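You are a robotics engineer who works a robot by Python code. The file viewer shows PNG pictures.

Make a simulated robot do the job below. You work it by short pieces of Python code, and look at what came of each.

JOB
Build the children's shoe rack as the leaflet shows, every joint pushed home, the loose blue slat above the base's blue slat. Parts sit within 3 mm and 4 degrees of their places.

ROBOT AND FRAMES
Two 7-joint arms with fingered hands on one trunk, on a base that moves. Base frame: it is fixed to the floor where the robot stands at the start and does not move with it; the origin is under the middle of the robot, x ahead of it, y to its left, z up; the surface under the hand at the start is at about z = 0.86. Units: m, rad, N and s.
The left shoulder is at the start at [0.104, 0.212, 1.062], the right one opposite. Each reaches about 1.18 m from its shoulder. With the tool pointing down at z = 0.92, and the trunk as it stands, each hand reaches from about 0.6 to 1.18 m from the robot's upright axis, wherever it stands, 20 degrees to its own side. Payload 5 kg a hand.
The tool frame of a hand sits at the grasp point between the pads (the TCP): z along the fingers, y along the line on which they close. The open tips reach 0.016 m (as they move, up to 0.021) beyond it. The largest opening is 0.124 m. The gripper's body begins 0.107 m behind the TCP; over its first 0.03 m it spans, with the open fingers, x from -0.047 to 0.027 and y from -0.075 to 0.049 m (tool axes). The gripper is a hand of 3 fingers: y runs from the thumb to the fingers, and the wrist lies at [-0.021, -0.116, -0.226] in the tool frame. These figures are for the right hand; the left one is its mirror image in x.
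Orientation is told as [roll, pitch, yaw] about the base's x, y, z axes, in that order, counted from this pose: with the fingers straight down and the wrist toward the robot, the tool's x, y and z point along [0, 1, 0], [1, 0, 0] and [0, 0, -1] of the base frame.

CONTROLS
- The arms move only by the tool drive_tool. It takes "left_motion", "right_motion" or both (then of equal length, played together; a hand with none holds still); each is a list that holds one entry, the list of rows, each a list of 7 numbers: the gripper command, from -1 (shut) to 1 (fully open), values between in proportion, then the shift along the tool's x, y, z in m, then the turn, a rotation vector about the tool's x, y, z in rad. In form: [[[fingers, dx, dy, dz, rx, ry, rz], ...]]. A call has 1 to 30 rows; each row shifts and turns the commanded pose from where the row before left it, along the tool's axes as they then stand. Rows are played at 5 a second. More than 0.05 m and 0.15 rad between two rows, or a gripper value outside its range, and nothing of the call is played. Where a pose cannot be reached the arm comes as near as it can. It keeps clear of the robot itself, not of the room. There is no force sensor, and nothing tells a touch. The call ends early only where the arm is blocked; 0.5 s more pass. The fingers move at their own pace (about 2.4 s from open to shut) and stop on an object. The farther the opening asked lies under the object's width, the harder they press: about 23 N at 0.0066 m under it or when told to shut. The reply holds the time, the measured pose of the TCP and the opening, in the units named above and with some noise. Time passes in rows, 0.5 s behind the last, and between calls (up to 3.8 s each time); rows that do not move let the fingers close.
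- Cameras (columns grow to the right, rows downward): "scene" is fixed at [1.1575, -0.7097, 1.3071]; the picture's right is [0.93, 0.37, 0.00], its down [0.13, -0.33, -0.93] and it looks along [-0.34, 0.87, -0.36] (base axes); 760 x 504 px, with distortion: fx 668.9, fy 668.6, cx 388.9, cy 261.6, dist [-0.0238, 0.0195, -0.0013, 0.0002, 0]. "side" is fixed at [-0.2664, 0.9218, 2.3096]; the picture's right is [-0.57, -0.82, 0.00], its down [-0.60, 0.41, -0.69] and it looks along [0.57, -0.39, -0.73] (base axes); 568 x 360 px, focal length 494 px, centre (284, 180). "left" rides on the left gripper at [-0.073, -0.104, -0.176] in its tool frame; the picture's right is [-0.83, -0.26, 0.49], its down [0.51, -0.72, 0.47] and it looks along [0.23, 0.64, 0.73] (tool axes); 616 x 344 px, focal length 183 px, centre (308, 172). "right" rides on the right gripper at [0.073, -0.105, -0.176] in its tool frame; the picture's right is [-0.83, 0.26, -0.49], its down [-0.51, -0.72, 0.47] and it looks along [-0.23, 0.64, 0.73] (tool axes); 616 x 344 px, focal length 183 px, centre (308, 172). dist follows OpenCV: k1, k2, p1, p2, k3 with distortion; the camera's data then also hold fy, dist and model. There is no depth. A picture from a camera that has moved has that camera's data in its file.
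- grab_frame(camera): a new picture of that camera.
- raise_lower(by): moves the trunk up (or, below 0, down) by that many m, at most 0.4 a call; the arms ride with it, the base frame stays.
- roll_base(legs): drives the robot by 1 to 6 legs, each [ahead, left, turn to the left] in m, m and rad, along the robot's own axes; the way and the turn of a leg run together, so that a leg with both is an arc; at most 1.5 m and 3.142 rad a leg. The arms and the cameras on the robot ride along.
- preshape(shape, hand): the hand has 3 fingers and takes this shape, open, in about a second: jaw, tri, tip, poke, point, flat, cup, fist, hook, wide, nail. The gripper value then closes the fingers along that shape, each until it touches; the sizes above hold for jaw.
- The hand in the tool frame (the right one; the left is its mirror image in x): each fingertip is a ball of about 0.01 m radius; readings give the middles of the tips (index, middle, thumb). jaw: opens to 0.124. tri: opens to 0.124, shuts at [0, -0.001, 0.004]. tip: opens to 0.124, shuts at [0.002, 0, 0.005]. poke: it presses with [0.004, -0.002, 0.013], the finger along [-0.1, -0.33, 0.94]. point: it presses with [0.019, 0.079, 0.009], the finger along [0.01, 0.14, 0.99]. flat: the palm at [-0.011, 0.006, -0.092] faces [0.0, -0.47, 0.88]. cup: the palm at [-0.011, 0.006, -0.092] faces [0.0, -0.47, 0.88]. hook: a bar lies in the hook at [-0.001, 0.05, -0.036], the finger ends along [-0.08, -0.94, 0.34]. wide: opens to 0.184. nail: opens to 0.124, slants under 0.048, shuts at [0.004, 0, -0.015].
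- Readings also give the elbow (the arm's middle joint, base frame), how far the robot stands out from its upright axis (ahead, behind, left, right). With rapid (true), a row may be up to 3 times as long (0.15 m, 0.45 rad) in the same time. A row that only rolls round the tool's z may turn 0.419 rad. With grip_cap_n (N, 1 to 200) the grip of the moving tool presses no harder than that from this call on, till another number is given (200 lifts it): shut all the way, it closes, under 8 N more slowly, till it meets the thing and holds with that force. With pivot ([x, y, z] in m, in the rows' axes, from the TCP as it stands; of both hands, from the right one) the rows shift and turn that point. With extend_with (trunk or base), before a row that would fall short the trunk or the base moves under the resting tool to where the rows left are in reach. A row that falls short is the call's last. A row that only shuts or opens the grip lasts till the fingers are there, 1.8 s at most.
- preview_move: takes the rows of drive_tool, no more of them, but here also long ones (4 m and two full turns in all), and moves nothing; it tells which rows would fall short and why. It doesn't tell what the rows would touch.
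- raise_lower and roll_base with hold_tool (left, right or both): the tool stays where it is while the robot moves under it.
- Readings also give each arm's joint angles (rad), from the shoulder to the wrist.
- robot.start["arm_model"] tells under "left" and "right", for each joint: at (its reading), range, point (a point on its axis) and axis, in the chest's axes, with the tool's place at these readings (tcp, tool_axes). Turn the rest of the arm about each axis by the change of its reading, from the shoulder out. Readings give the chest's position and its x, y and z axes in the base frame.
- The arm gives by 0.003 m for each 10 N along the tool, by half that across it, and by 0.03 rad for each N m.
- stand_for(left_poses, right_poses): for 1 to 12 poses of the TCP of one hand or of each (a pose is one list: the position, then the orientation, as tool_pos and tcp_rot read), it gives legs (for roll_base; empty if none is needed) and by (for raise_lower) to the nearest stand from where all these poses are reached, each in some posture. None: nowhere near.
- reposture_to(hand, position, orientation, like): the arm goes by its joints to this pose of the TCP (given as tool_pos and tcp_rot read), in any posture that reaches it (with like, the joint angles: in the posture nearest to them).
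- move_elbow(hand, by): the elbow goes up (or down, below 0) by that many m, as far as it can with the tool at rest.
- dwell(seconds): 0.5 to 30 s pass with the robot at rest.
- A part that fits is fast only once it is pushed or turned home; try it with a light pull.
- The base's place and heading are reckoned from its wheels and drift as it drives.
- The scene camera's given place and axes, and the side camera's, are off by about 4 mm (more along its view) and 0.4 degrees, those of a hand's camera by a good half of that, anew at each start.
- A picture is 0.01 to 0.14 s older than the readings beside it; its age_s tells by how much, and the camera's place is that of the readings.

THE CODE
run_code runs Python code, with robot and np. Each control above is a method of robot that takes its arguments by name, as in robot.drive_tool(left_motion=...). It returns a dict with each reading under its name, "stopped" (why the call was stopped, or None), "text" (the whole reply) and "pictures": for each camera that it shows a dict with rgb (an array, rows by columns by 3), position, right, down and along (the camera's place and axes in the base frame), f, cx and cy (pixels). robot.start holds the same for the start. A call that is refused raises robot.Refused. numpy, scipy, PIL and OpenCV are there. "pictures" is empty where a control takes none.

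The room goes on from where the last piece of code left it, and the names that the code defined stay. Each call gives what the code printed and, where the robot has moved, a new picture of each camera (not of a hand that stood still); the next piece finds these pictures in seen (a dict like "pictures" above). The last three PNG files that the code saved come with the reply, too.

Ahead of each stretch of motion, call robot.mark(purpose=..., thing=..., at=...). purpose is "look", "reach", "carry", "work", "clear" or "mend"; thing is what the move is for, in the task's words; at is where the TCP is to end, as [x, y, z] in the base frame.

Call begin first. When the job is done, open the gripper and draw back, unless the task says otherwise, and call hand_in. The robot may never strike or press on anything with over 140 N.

Request:
begin()

```text
The code runs in /workdir/runs/start0.
time_s: 0.0
left_tool_pos: [0.6819, 0.3251, 1.1173]
left_tcp_rot: [-0.001, 0.0, 0.0]
left_gripper_width: 0.1237
left_shape: jaw
left_fingertips: [[-0.0087, 0.0717, 0.0041], [0.0161, 0.0714, 0.0057], [-0.0003, -0.0722, 0.0024]]
left_joint angles: [1.927, 0.911, -0.463, 2.0, 1.175, -2.011, 0.693]
left_elbow: [0.4057, 0.5795, 1.0025]
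right_tool_pos: [0.6599, -0.1417, 1.1913]
right_tcp_rot: [-0.001, 0.0, 0.0]
right_gripper_width: 0.1234
right_shape: jaw
right_fingertips: [[0.0088, 0.0707, 0.0039], [-0.0162, 0.0715, 0.0049], [0.0003, -0.0718, 0.0015]]
right_joint angles: [2.377, 0.712, -0.895, 1.977, 1.34, -2.011, 1.087]
right_elbow: [0.4759, -0.4993, 1.1418]
trunk travel left (down, up): [-0.25, 0.313]
robot x, y, heading: [0.0034, -0.0031, -0.003]
stands out: [0.778, 0.3, 0.678, 0.596]
chest position: [0.09, -0.0003, 1.0732]
chest axes: [[0.7945, 0.0, -0.6072], [0.0, 1.0, 0.0], [0.6072, 0.0, 0.7945]]
at 0 s; pictures: scene, right, left, side
```

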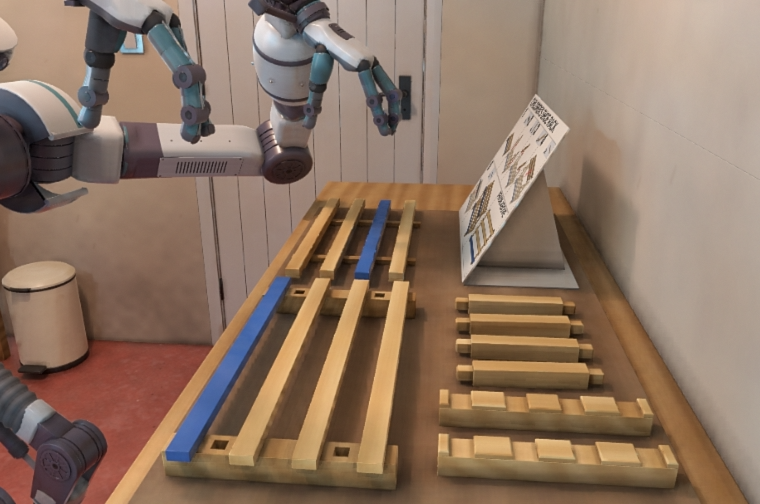

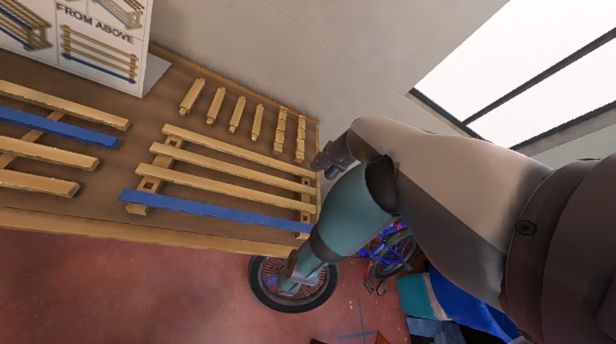

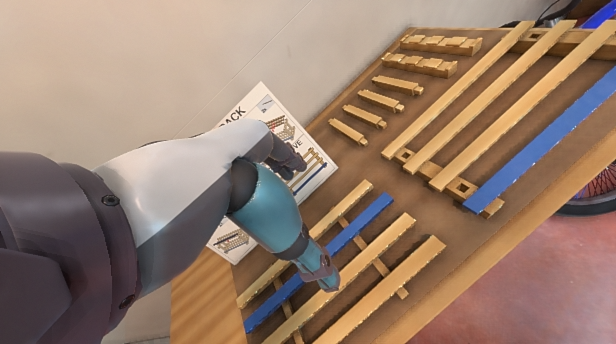

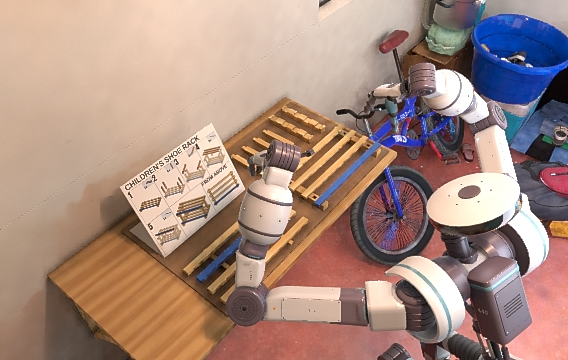

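```python
import numpy as np, cv2, json, os
from PIL import Image
print(robot.start.keys())
P=robot.start['pictures']
for k,v in P.items():
    print(k,{a:(b if a!='rgb' else b.shape) for a,b in v.items()})
print(robot.start['arm_model'])
def save(name,img): Image.fromarray(img).save(name)
def crop(pic,x0,y0,x1,y1,s,name,grid=False):
    im=pic['rgb'][y0:y1,x0:x1]
    im=cv2.resize(im,None,fx=s,fy=s,interpolation=cv2.INTER_CUBIC)
    save(name,im)
crop(P['side'],110,110,260,270,6,'a.png')
crop(P['scene'],140,180,700,504,2.5,'b.png')
crop(P['right'],0,0,330,260,4,'c.png')
print(os.getcwd(), os.listdir('.'))
```

```text
dict_keys(['stopped', 'text', 'time_s', 'left_tool_pos', 'left_tcp_rot', 'left_gripper_width', 'left_shape', 'left_fingertips', 'left_joint angles', 'left_elbow', 'right_tool_pos', 'right_tcp_rot', 'right_gripper_width', 'right_shape', 'right_fingertips', 'right_joint angles', 'right_elbow', 'trunk travel left (down, up)', 'robot x, y, heading', 'stands out', 'chest position', 'chest axes', 'pictures', 'arm_model'])
scene {'position': array([ 1.1575, -0.7097,  1.3071]), 'right': array([0.9305, 0.3662, 0.    ]), 'down': array([ 0.1309, -0.3325, -0.934 ]), 'along': array([-0.342 ,  0.8691, -0.3573]), 'f': 668.9, 'cx': 388.9, 'cy': 261.6, 'fy': 668.6, 'dist': array([-0.0238,  0.0195, -0.0013,  0.0002,  0.    ]), 'model': 'radial', 'age_s': 0.104, 'rgb': (504, 760, 3)}
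right {'position': array([ 0.555 , -0.0678,  1.3679]), 'right': array([ 0.2629, -0.8302,  0.4917]), 'down': array([-0.7224, -0.5072, -0.47  ]), 'along': array([ 0.6395, -0.2317, -0.733 ]), 'f': 183.4, 'cx': 308.0, 'cy': 172.0, 'age_s': 0.132, 'rgb': (344, 616, 3)}
left {'position': array([0.5769, 0.2515, 1.2932]), 'right': array([-0.2602, -0.8305, -0.4925]), 'down': array([-0.7227,  0.5058, -0.471 ]), 'along': array([ 0.6403,  0.2334, -0.7317]), 'f': 183.4, 'cx': 308.0, 'cy': 172.0, 'age_s': 0.107, 'rgb': (344, 616, 3)}
side {'position': array([-0.2664,  0.9218,  2.3096]), 'right': array([-0.5672, -0.8236,  0.    ]), 'down': array([-0.5977,  0.4117, -0.6879]), 'along': array([ 0.5666, -0.3902, -0.7258]), 'f': 494.5, 'cx': 284.0, 'cy': 180.0, 'age_s': 0.129, 'rgb': (360, 568, 3)}
{'left': {'at': [1.92684, 0.91193, -0.46321, 2.00085, 1.17426, -2.0101, 0.69377], 'range': [[-1.15192, 2.96706], [-0.40143, 2.56563], [-2.56563, 2.56563], [0.03491, 2.51327], [-2.86234, 2.86234], [-2.00713, 2.00713], [-3.00197, 3.00197]], 'point': [[0.02, 0.1279, 0.0], [0.02, 0.2117, 0.0], [0.1023, 0.3252, 0.0306], [0.2952, 0.5802, 0.1366], [0.2829, 0.5202, 0.2689], [0.2163, 0.3465, 0.5047], [0.2693, 0.3465, 0.4899]], 'axis': [[0.0, -1.0, 0.0], [-0.3486, 0.0, 0.9373], [-0.5738, -0.7907, -0.2134], [0.8188, -0.5477, -0.1723], [0.2217, 0.5784, -0.7851], [-0.1722, -0.7692, -0.6153], [-0.963, -0.0001, 0.2696]], 'slides': [False, False, False, False, False, False, False], 'tcp': [0.4452, 0.3251, 0.3957], 'tool_axes': [[-0.0003, 1.0, -0.0006], [0.7949, 0.0006, 0.6068], [0.6068, -0.0003, -0.7949]]}, 'right': {'at': [2.37644, 0.71297, -0.89605, 1.97693, 1.34059, -2.0101, 1.08664], 'range': [[-1.15192, 2.96706], [-0.40143, 2.56563], [-2.56563, 2.56563], [0.03491, 2.51327], [-2.86234, 2.86234], [-2.00713, 2.00713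], [-3.00197, 3.00197]], 'point': [[0.02, -0.128, 0.0], [0.02, -0.2117, 0.0], [0.0952, -0.3056, 0.0783], [0.2672, -0.5034, 0.2898], [0.2413, -0.4034, 0.3927], [0.1524, -0.1629, 0.5489], [0.2054, -0.1629, 0.5341]], 'axis': [[0.0, -1.0, 0.0], [0.7213, 0.0, -0.6927], [0.524, -0.654, 0.5456], [-0.8462, -0.4725, 0.2462], [-0.2959, 0.8011, 0.5203], [0.2384, -0.4655, 0.8523], [0.963, -0.0001, -0.2694]], 'slides': [False, False, False, False, False, False, False], 'tcp': [0.3813, -0.1415, 0.44], 'tool_axes': [[0.0001, 1.0, 0.0001], [0.7947, -0.0002, 0.607], [0.607, 0.0, -0.7947]]}}
/workdir/runs/start0 ['now.json', '.link', '.new', 'a.png', '.mark', 'c.png', '.shown', 'printed.txt', 'pics', 'b.png']
at 0 s; pictures: a.png, b.png, c.png
```

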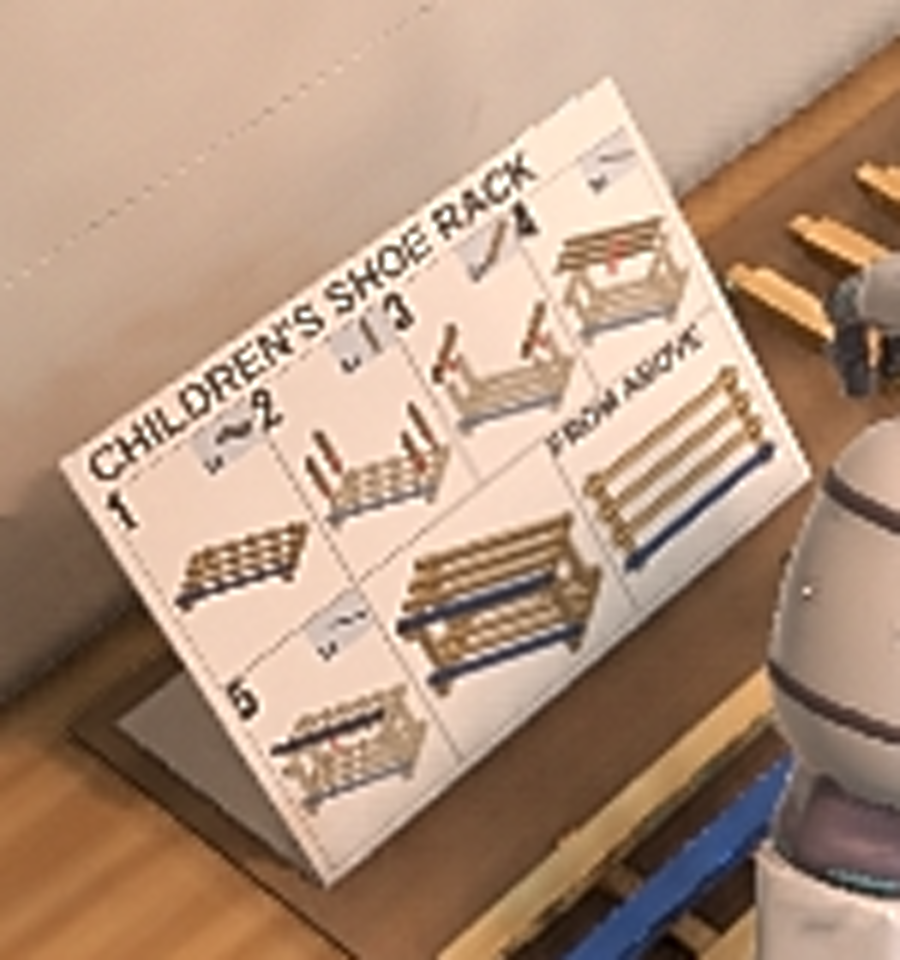

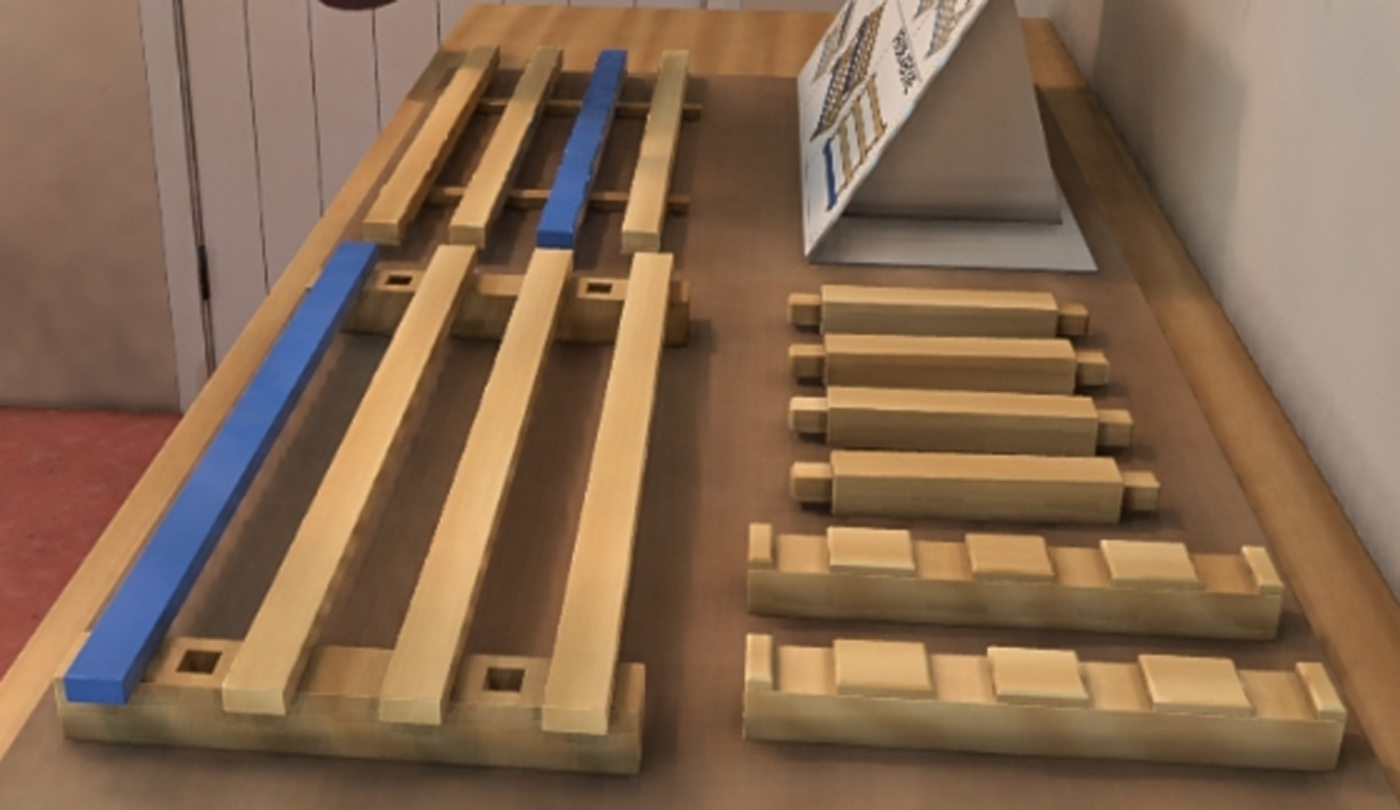

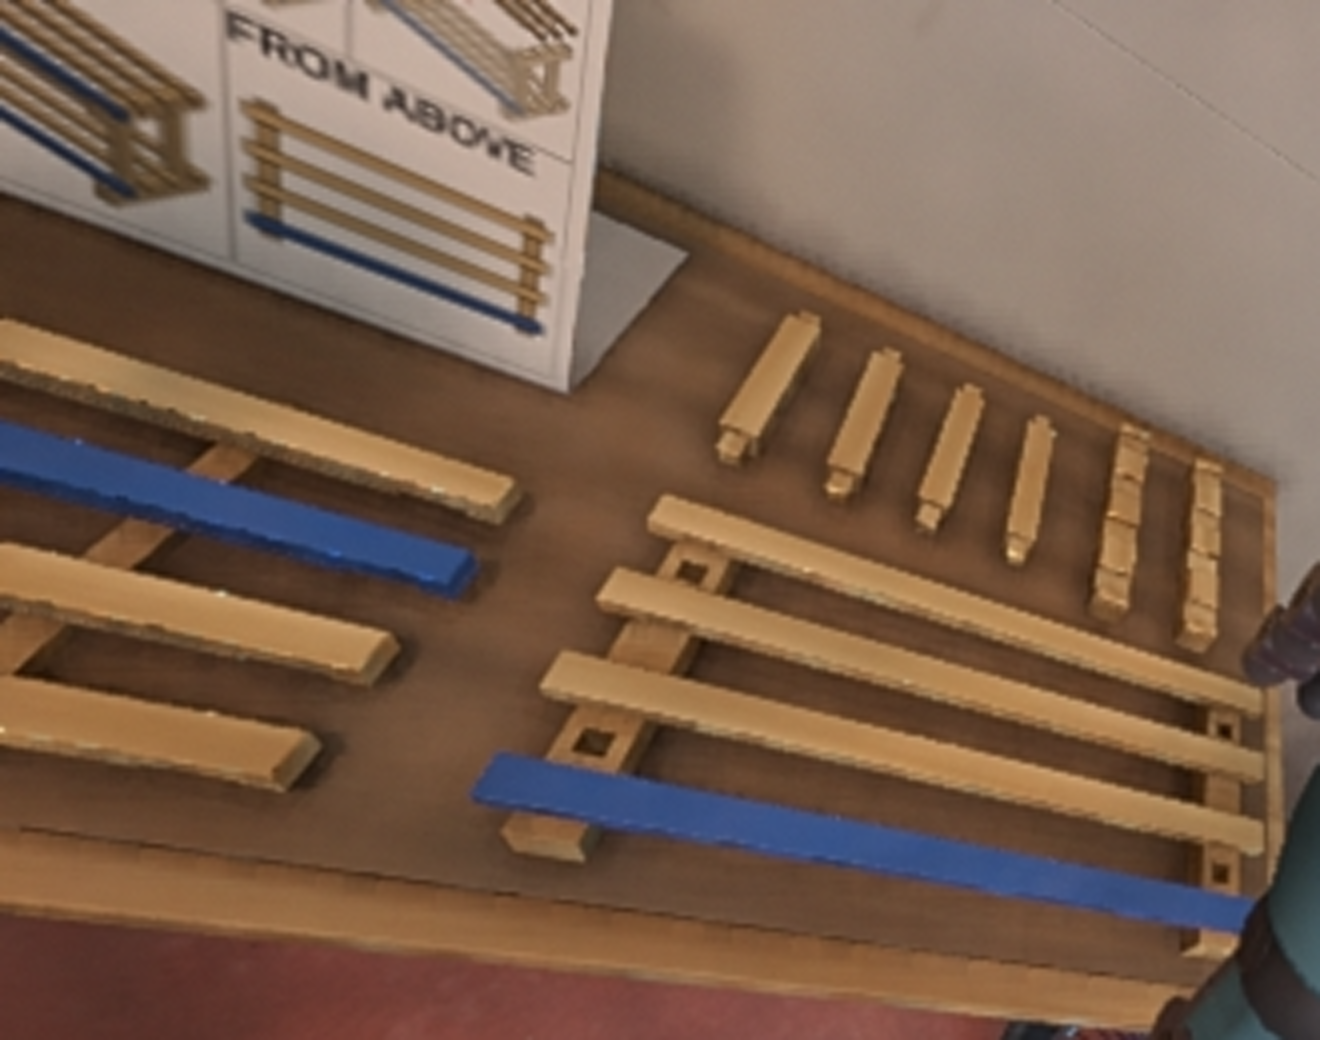

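```python
def grab(cam,n=6):
    ims=[];p=None
    for i in range(n):
        r=robot.grab_frame(camera=cam)
        p=dict(r['pictures'][cam]); ims.append(p['rgb'].astype(np.float32))
    p['rgb']=np.clip(np.mean(ims,0)+0.5,0,255).astype(np.uint8)
    return p
S0={c:grab(c,8) for c in ['scene','side','left','right']}
import pickle
pickle.dump(S0,open('S0.pk','wb'))
def rect(pic,quad,w,h):
    M=cv2.getPerspectiveTransform(np.float32(quad),np.float32([[0,0],[w,0],[w,h],[0,h]]))
    return cv2.warpPerspective(pic['rgb'],M,(w,h),flags=cv2.INTER_CUBIC)
q=[(110+58/6-.5,110+462/6-.5),(110+610/6-.5,110+75/6-.5),(110+813/6-.5,110+476/6-.5),(110+327/6-.5,110+888/6-.5)]
save('a.png',rect(S0['side'],q,1200,850))
crop(S0['scene'],450,85,580,295,5,'b.png')
crop(S0['left'],190,70,616,344,3.2,'c.png')
```

```text
at 0 s; pictures: a.png, b.png, c.png
```

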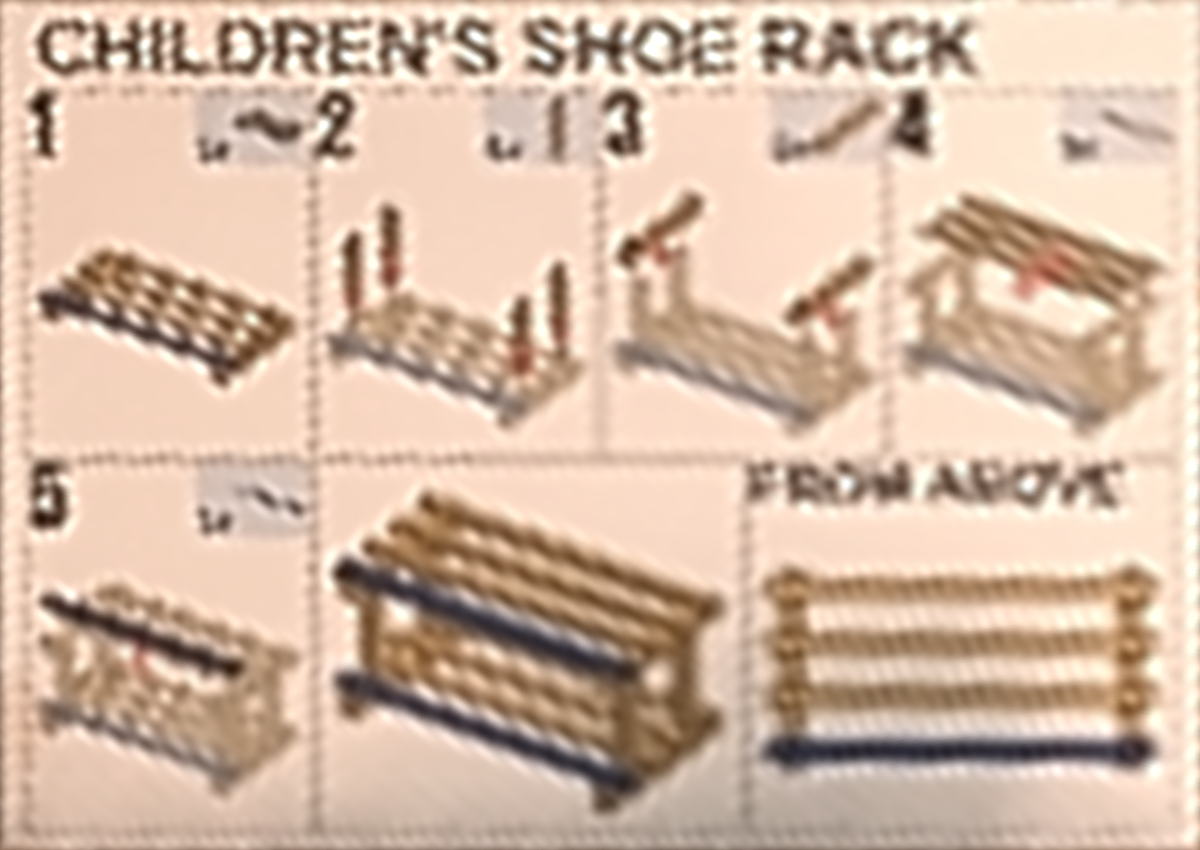

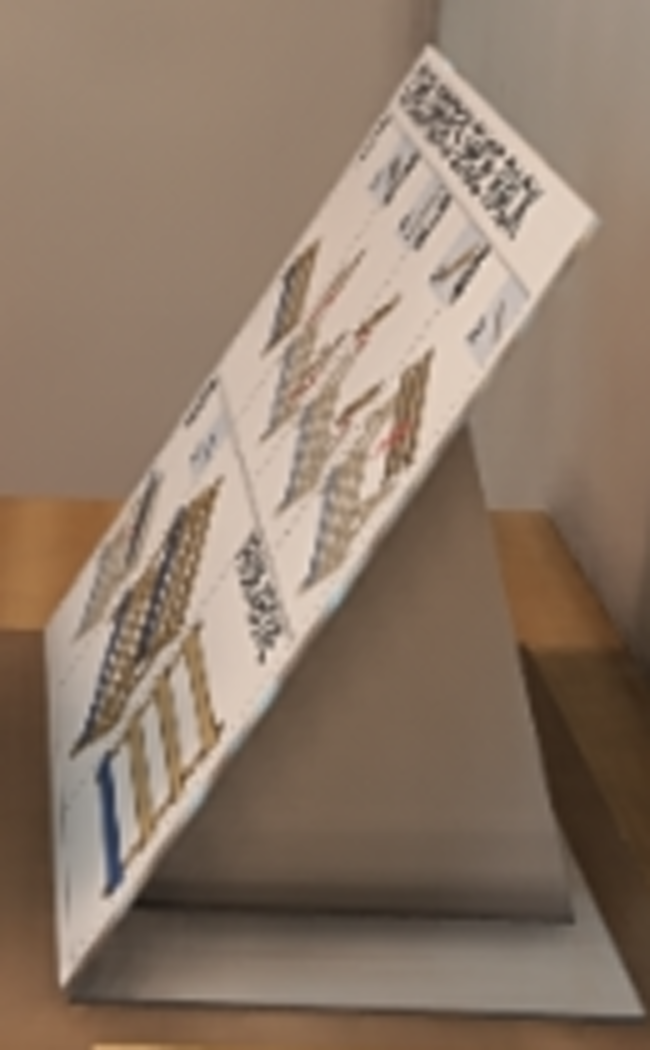

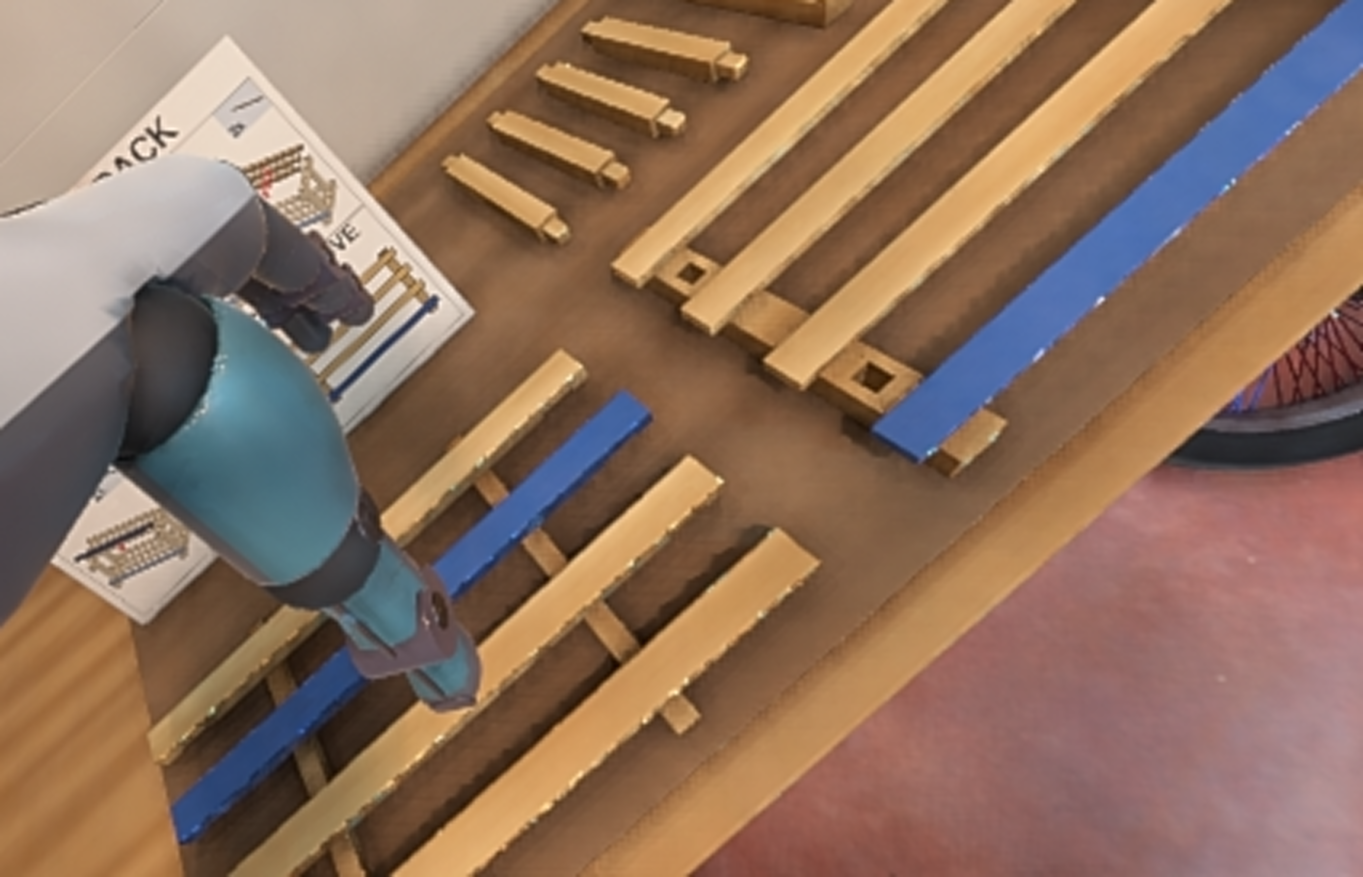

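```python
def camR(p):
    R=np.array([p['right'],p['down'],p['along']],float)
    u,s,vt=np.linalg.svd(R); return u@vt
def camK(p): return np.array([[p['f'],0,p['cx']],[0,p.get('fy',p['f']),p['cy']],[0,0,1.]])
def proj(p,X):
    X=np.asarray(X,float); sh=X.shape[:-1]; X=X.reshape(-1,3)
    c=(X-np.array(p['position']))@camR(p).T
    x=c[:,0]/c[:,2]; y=c[:,1]/c[:,2]
    if p.get('dist') is not None:
        k1,k2,p1,p2,k3=p['dist']; r2=x*x+y*y; d=1+k1*r2+k2*r2*r2+k3*r2**3
        x,y=x*d+2*p1*x*y+p2*(r2+2*x*x), y*d+p1*(r2+2*y*y)+2*p2*x*y
    uv=np.stack([x*p['f']+p['cx'],y*p.get('fy',p['f'])+p['cy']],-1)
    uv[c[:,2]<=0]=-1e4
    return uv.reshape(sh+(2,))
def ray(p,uv):
    uv=np.asarray(uv,float).reshape(-1,1,2)
    n=cv2.undistortPoints(uv,camK(p),np.array(p['dist']) if p.get('dist') is not None else np.zeros(5)).reshape(-1,2)
    d=np.c_[n,np.ones(len(n))]@camR(p)
    return d/np.linalg.norm(d,axis=1,keepdims=True)
def onz(p,uv,z):
    d=ray(p,uv); o=np.array(p['position']); t=(z-o[2])/d[:,2]
    return (o+d*t[:,None]).squeeze()
def tri(obs):
    A=np.zeros((3,3));b=np.zeros(3)
    for p,uv in obs:
        d=ray(p,uv)[0]; M=np.eye(3)-np.outer(d,d); A+=M; b+=M@np.array(p['position'])
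    X=np.linalg.solve(A,b)
    return X,[np.round(proj(p,X)-uv,1) for p,uv in obs]
def top(p,z,x0,x1,y0,y1,res=0.001,grid=0.05):
    # image: up = +x, right = -y
    xs=np.arange(x1,x0,-res); ys=np.arange(y1,y0,-res)
    Y,X=np.meshgrid(ys,xs); uv=proj(p,np.stack([X,Y,np.full_like(X,z)],-1)).astype(np.float32)
    im=cv2.remap(p['rgb'],uv[...,0],uv[...,1],cv2.INTER_CUBIC)
    if grid:
        for x in np.arange(np.ceil(x0/grid)*grid,x1,grid):
            r=int(round((x1-x)/res)); im[r:r+1,::4]=(0,255,0); cv2.putText(im,'%.2f'%x,(2,r-2),0,0.4,(255,255,0),1)
        for y in np.arange(np.ceil(y0/grid)*grid,y1,grid):
            c=int(round((y1-y)/res)); im[::4,c:c+1]=(0,255,0); cv2.putText(im,'%.2f'%y,(c+2,12),0,0.4,(255,255,0),1)
    return im
save('a.png',top(S0['scene'],0.89,0.55,1.3,-0.45,0.85))
save('b.png',top(S0['right'],0.89,0.55,1.3,-0.45,0.85))
save('c.png',top(S0['left'],0.89,0.55,1.3,-0.45,0.85))
print(open('now.json').read()[:1500]); print(os.listdir('pics')[:20])
```

```text
{"scene": "pics/001_scene", "right": "pics/001_right", "left": "pics/001_left", "side": "pics/001_side"}
['001_scene.png', '001_right.png', '012_side.png', '028_right.json', '025_left.png', '014_side.png', '011_side.png', '024_left.png', '010_side.png', '009_scene.png', '032_right.png', '000_scene.png', '030_right.json', '000_left.json', '006_scene.png', '001_right.json', '000_left.png', '009_scene.json', '002_scene.png', '007_scene.png']
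at 0 s; pictures: a.png, b.png, c.png
```

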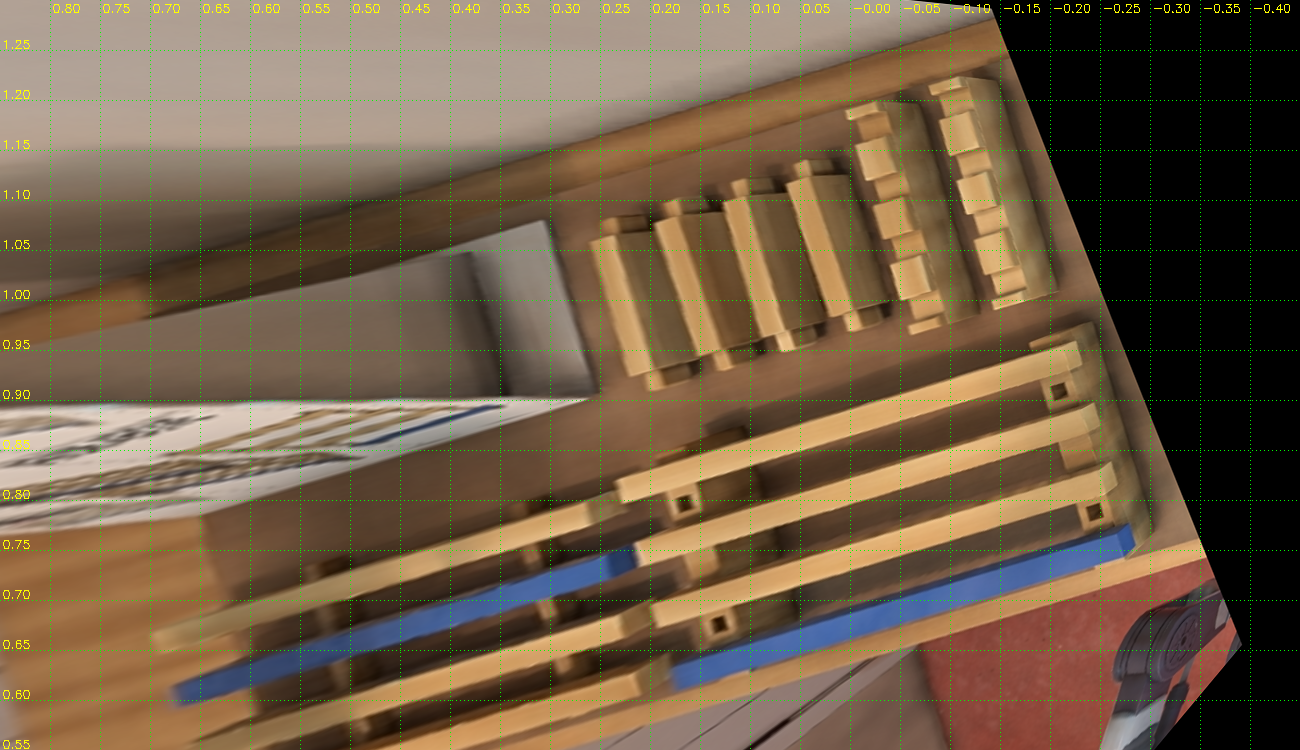

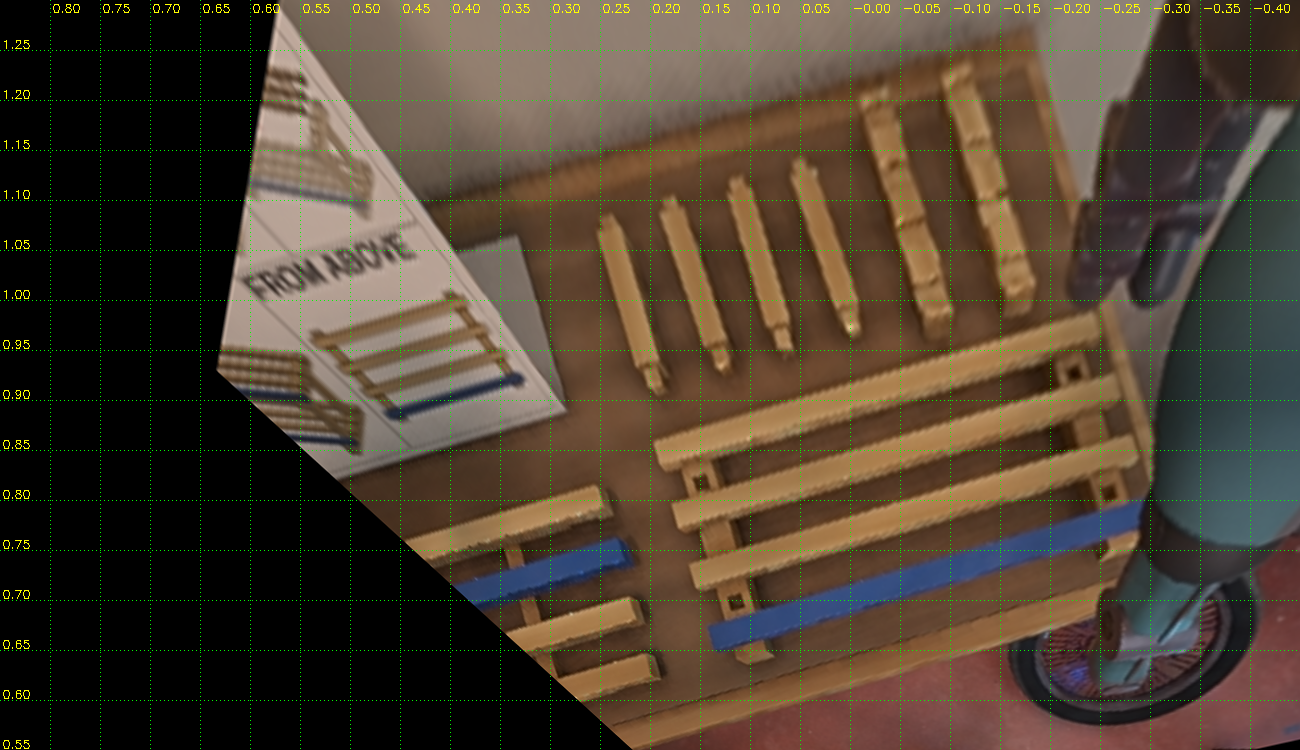

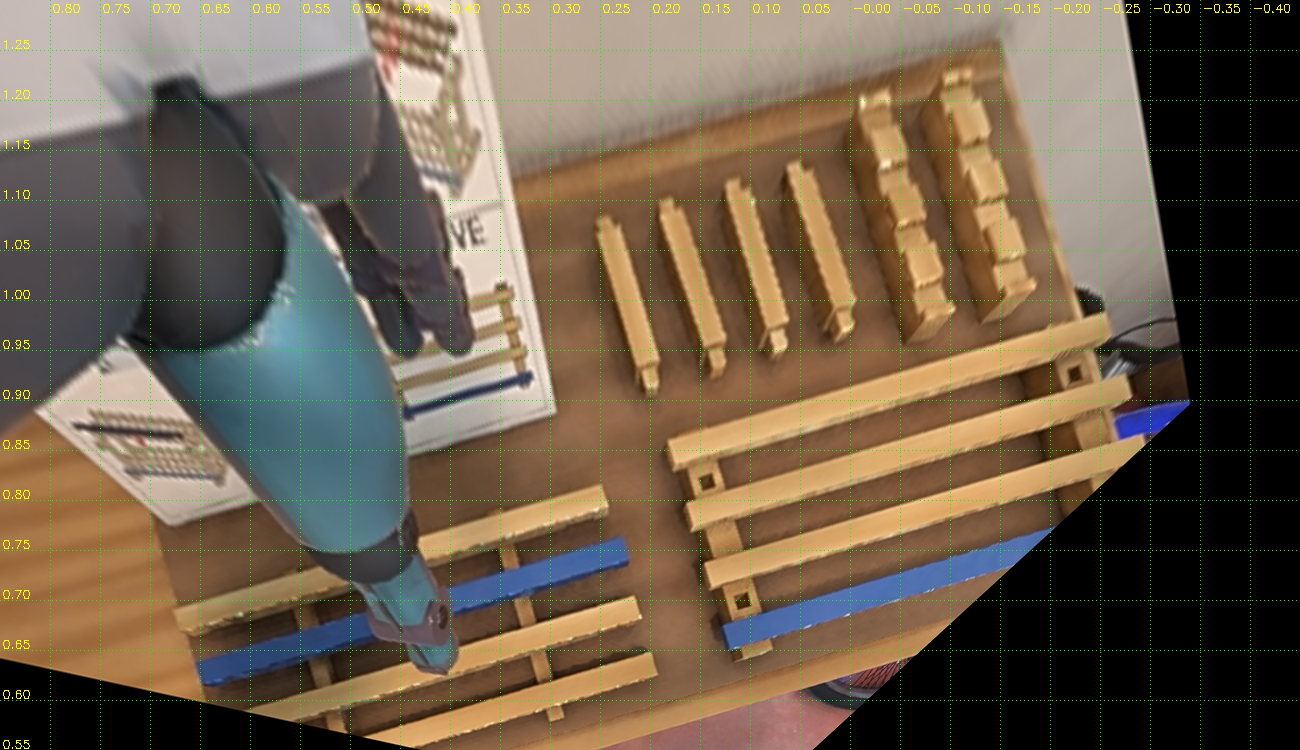

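```python
def zoom(pic,x0,y0,x1,y1,s,name=None,pts=None,lines=None,step=10,gain=1.0):
    x0=max(0,int(x0));y0=max(0,int(y0));x1=int(x1);y1=int(y1)
    im=pic['rgb'][y0:y1,x0:x1]
    im=cv2.resize(im,None,fx=s,fy=s,interpolation=cv2.INTER_CUBIC)
    if gain!=1: im=np.clip(im.astype(float)*gain,0,255).astype(np.uint8)
    im=np.ascontiguousarray(im)
    T=lambda u,v:((u-x0+.5)*s-.5,(v-y0+.5)*s-.5)
    if step:
        for u in range((x0//step+1)*step,x1,step):
            c=int(round(T(u,0)[0])); cv2.line(im,(c,0),(c,6),(0,255,0),1); cv2.putText(im,str(u),(c-12,18),0,0.38,(0,255,0),1)
            for v in range((y0//step+1)*step,y1,step):
                r=int(round(T(0,v)[1])); 
                if r<im.shape[0] and c<im.shape[1]: im[r,c]=(0,255,0)
        for v in range((y0//step+1)*step,y1,step):
            r=int(round(T(0,v)[1])); cv2.line(im,(0,r),(6,r),(0,255,0),1); cv2.putText(im,str(v),(8,r+4),0,0.38,(0,255,0),1)
    if lines is not None:
        for L in lines:
            uv=proj(pic,np.asarray(L))
            if (uv<-5e3).any(): continue
            q=np.array([T(*a) for a in uv])
            cv2.polylines(im,[np.round(q*16).astype(np.int32)],False,(255,0,255),1,cv2.LINE_AA,4)
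    if pts is not None:
        for X in pts:
            a=T(*proj(pic,X)); cv2.drawMarker(im,(int(round(a[0])),int(round(a[1]))),(0,255,255),cv2.MARKER_CROSS,9,1)
    if name: save(name,im)
    return im
zoom(S0['scene'],155,420,415,504,5.5,'a.png')
zoom(S0['scene'],260,250,430,330,8,'b.png')
zoom(S0['scene'],430,285,690,500,5,'c.png');
```

```text
at 0 s; pictures: a.png, b.png, c.png
```

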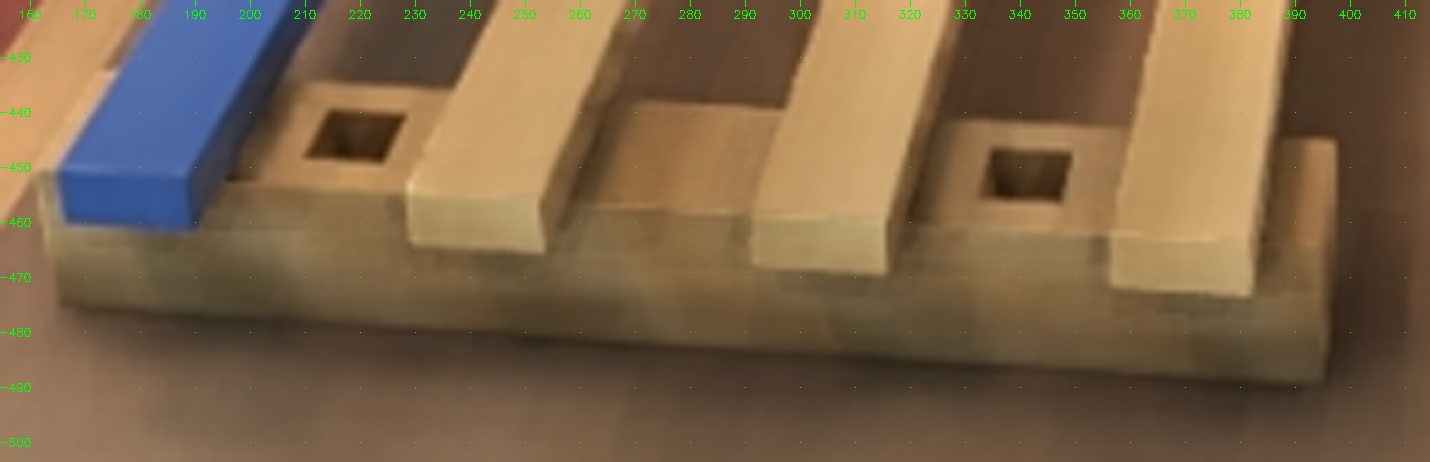

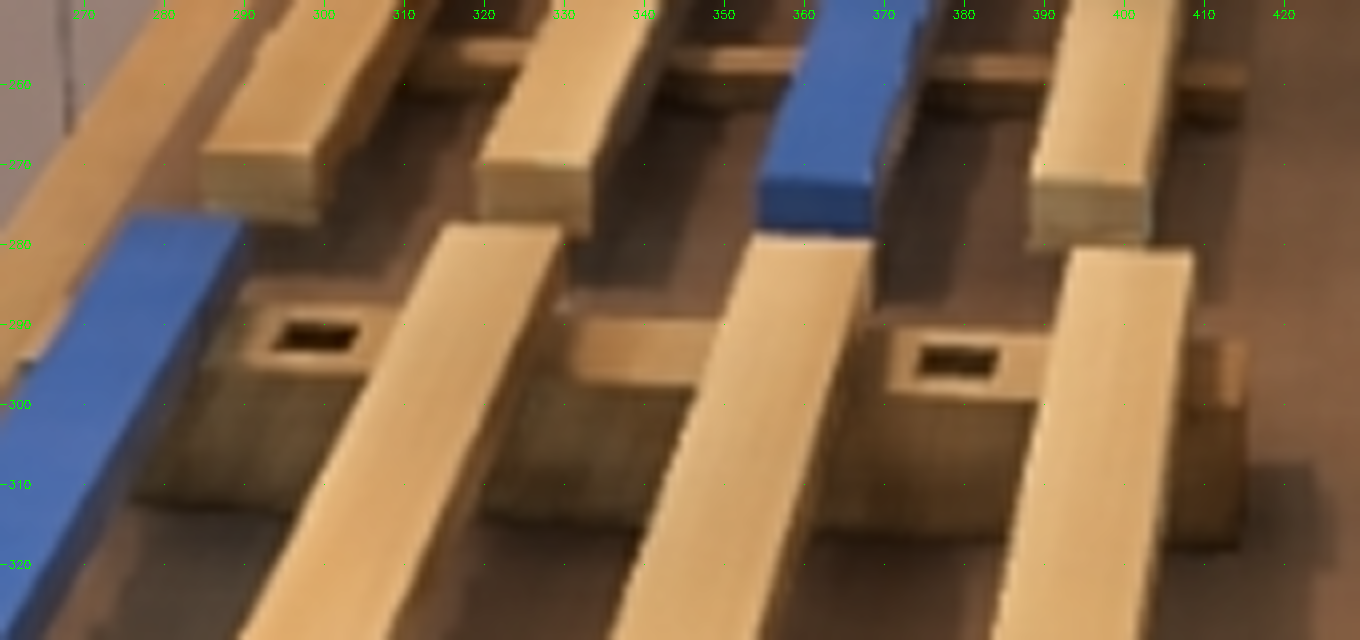

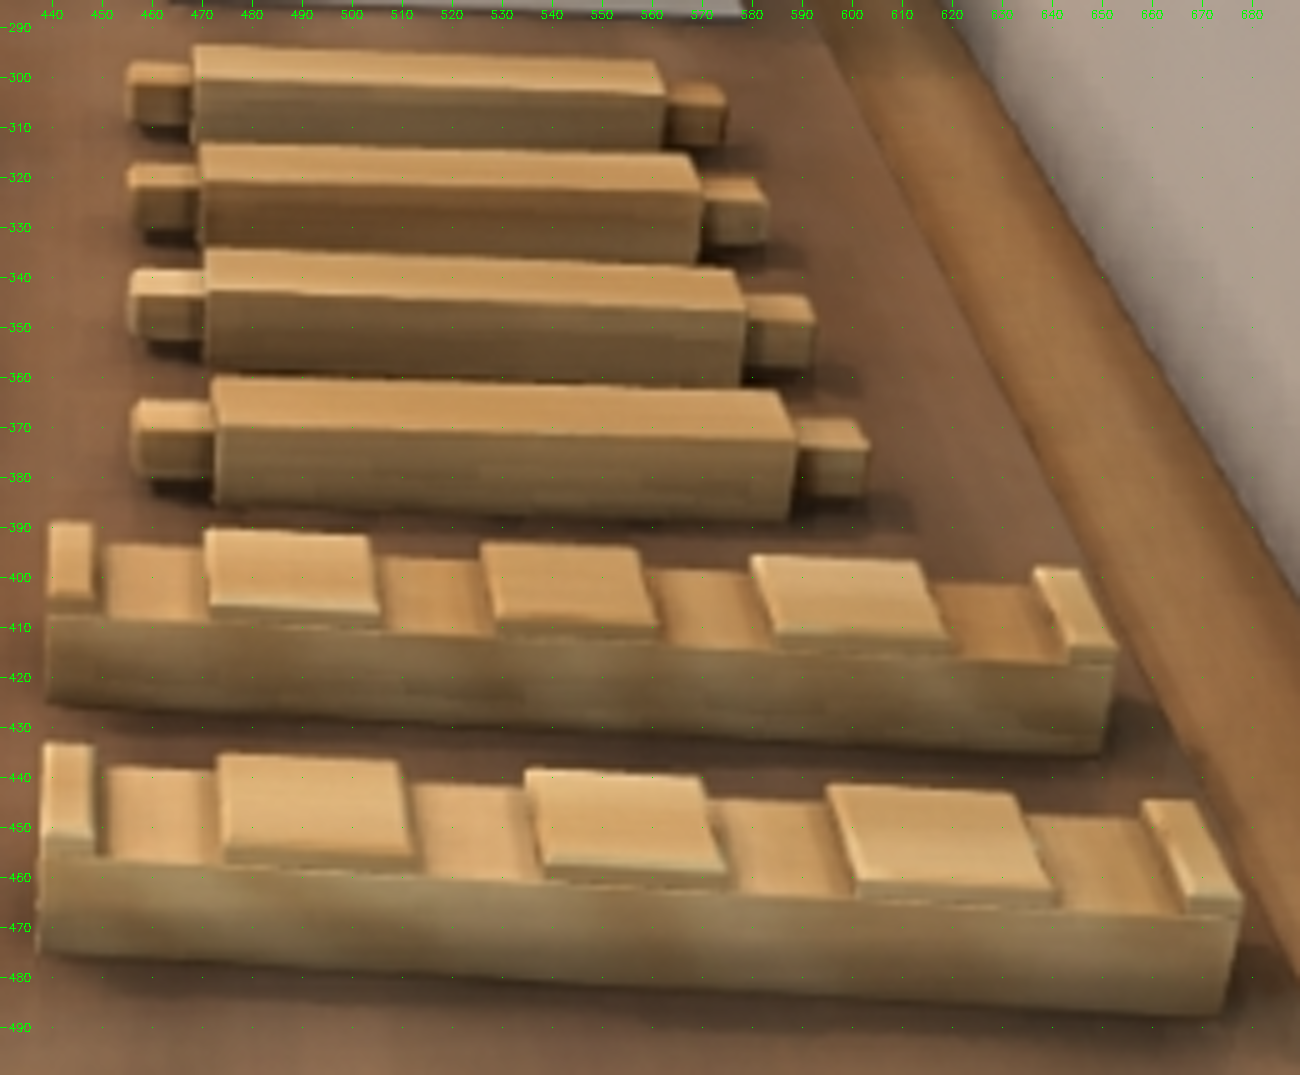

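```python
zoom(S0['right'],110,70,325,250,6,'a.png',gain=1.3)
zoom(S0['left'],320,10,616,230,4.8,'b.png')
zoom(S0['side'],220,90,410,230,7,'c.png');
```

```text
at 0 s; pictures: a.png, b.png, c.png
```

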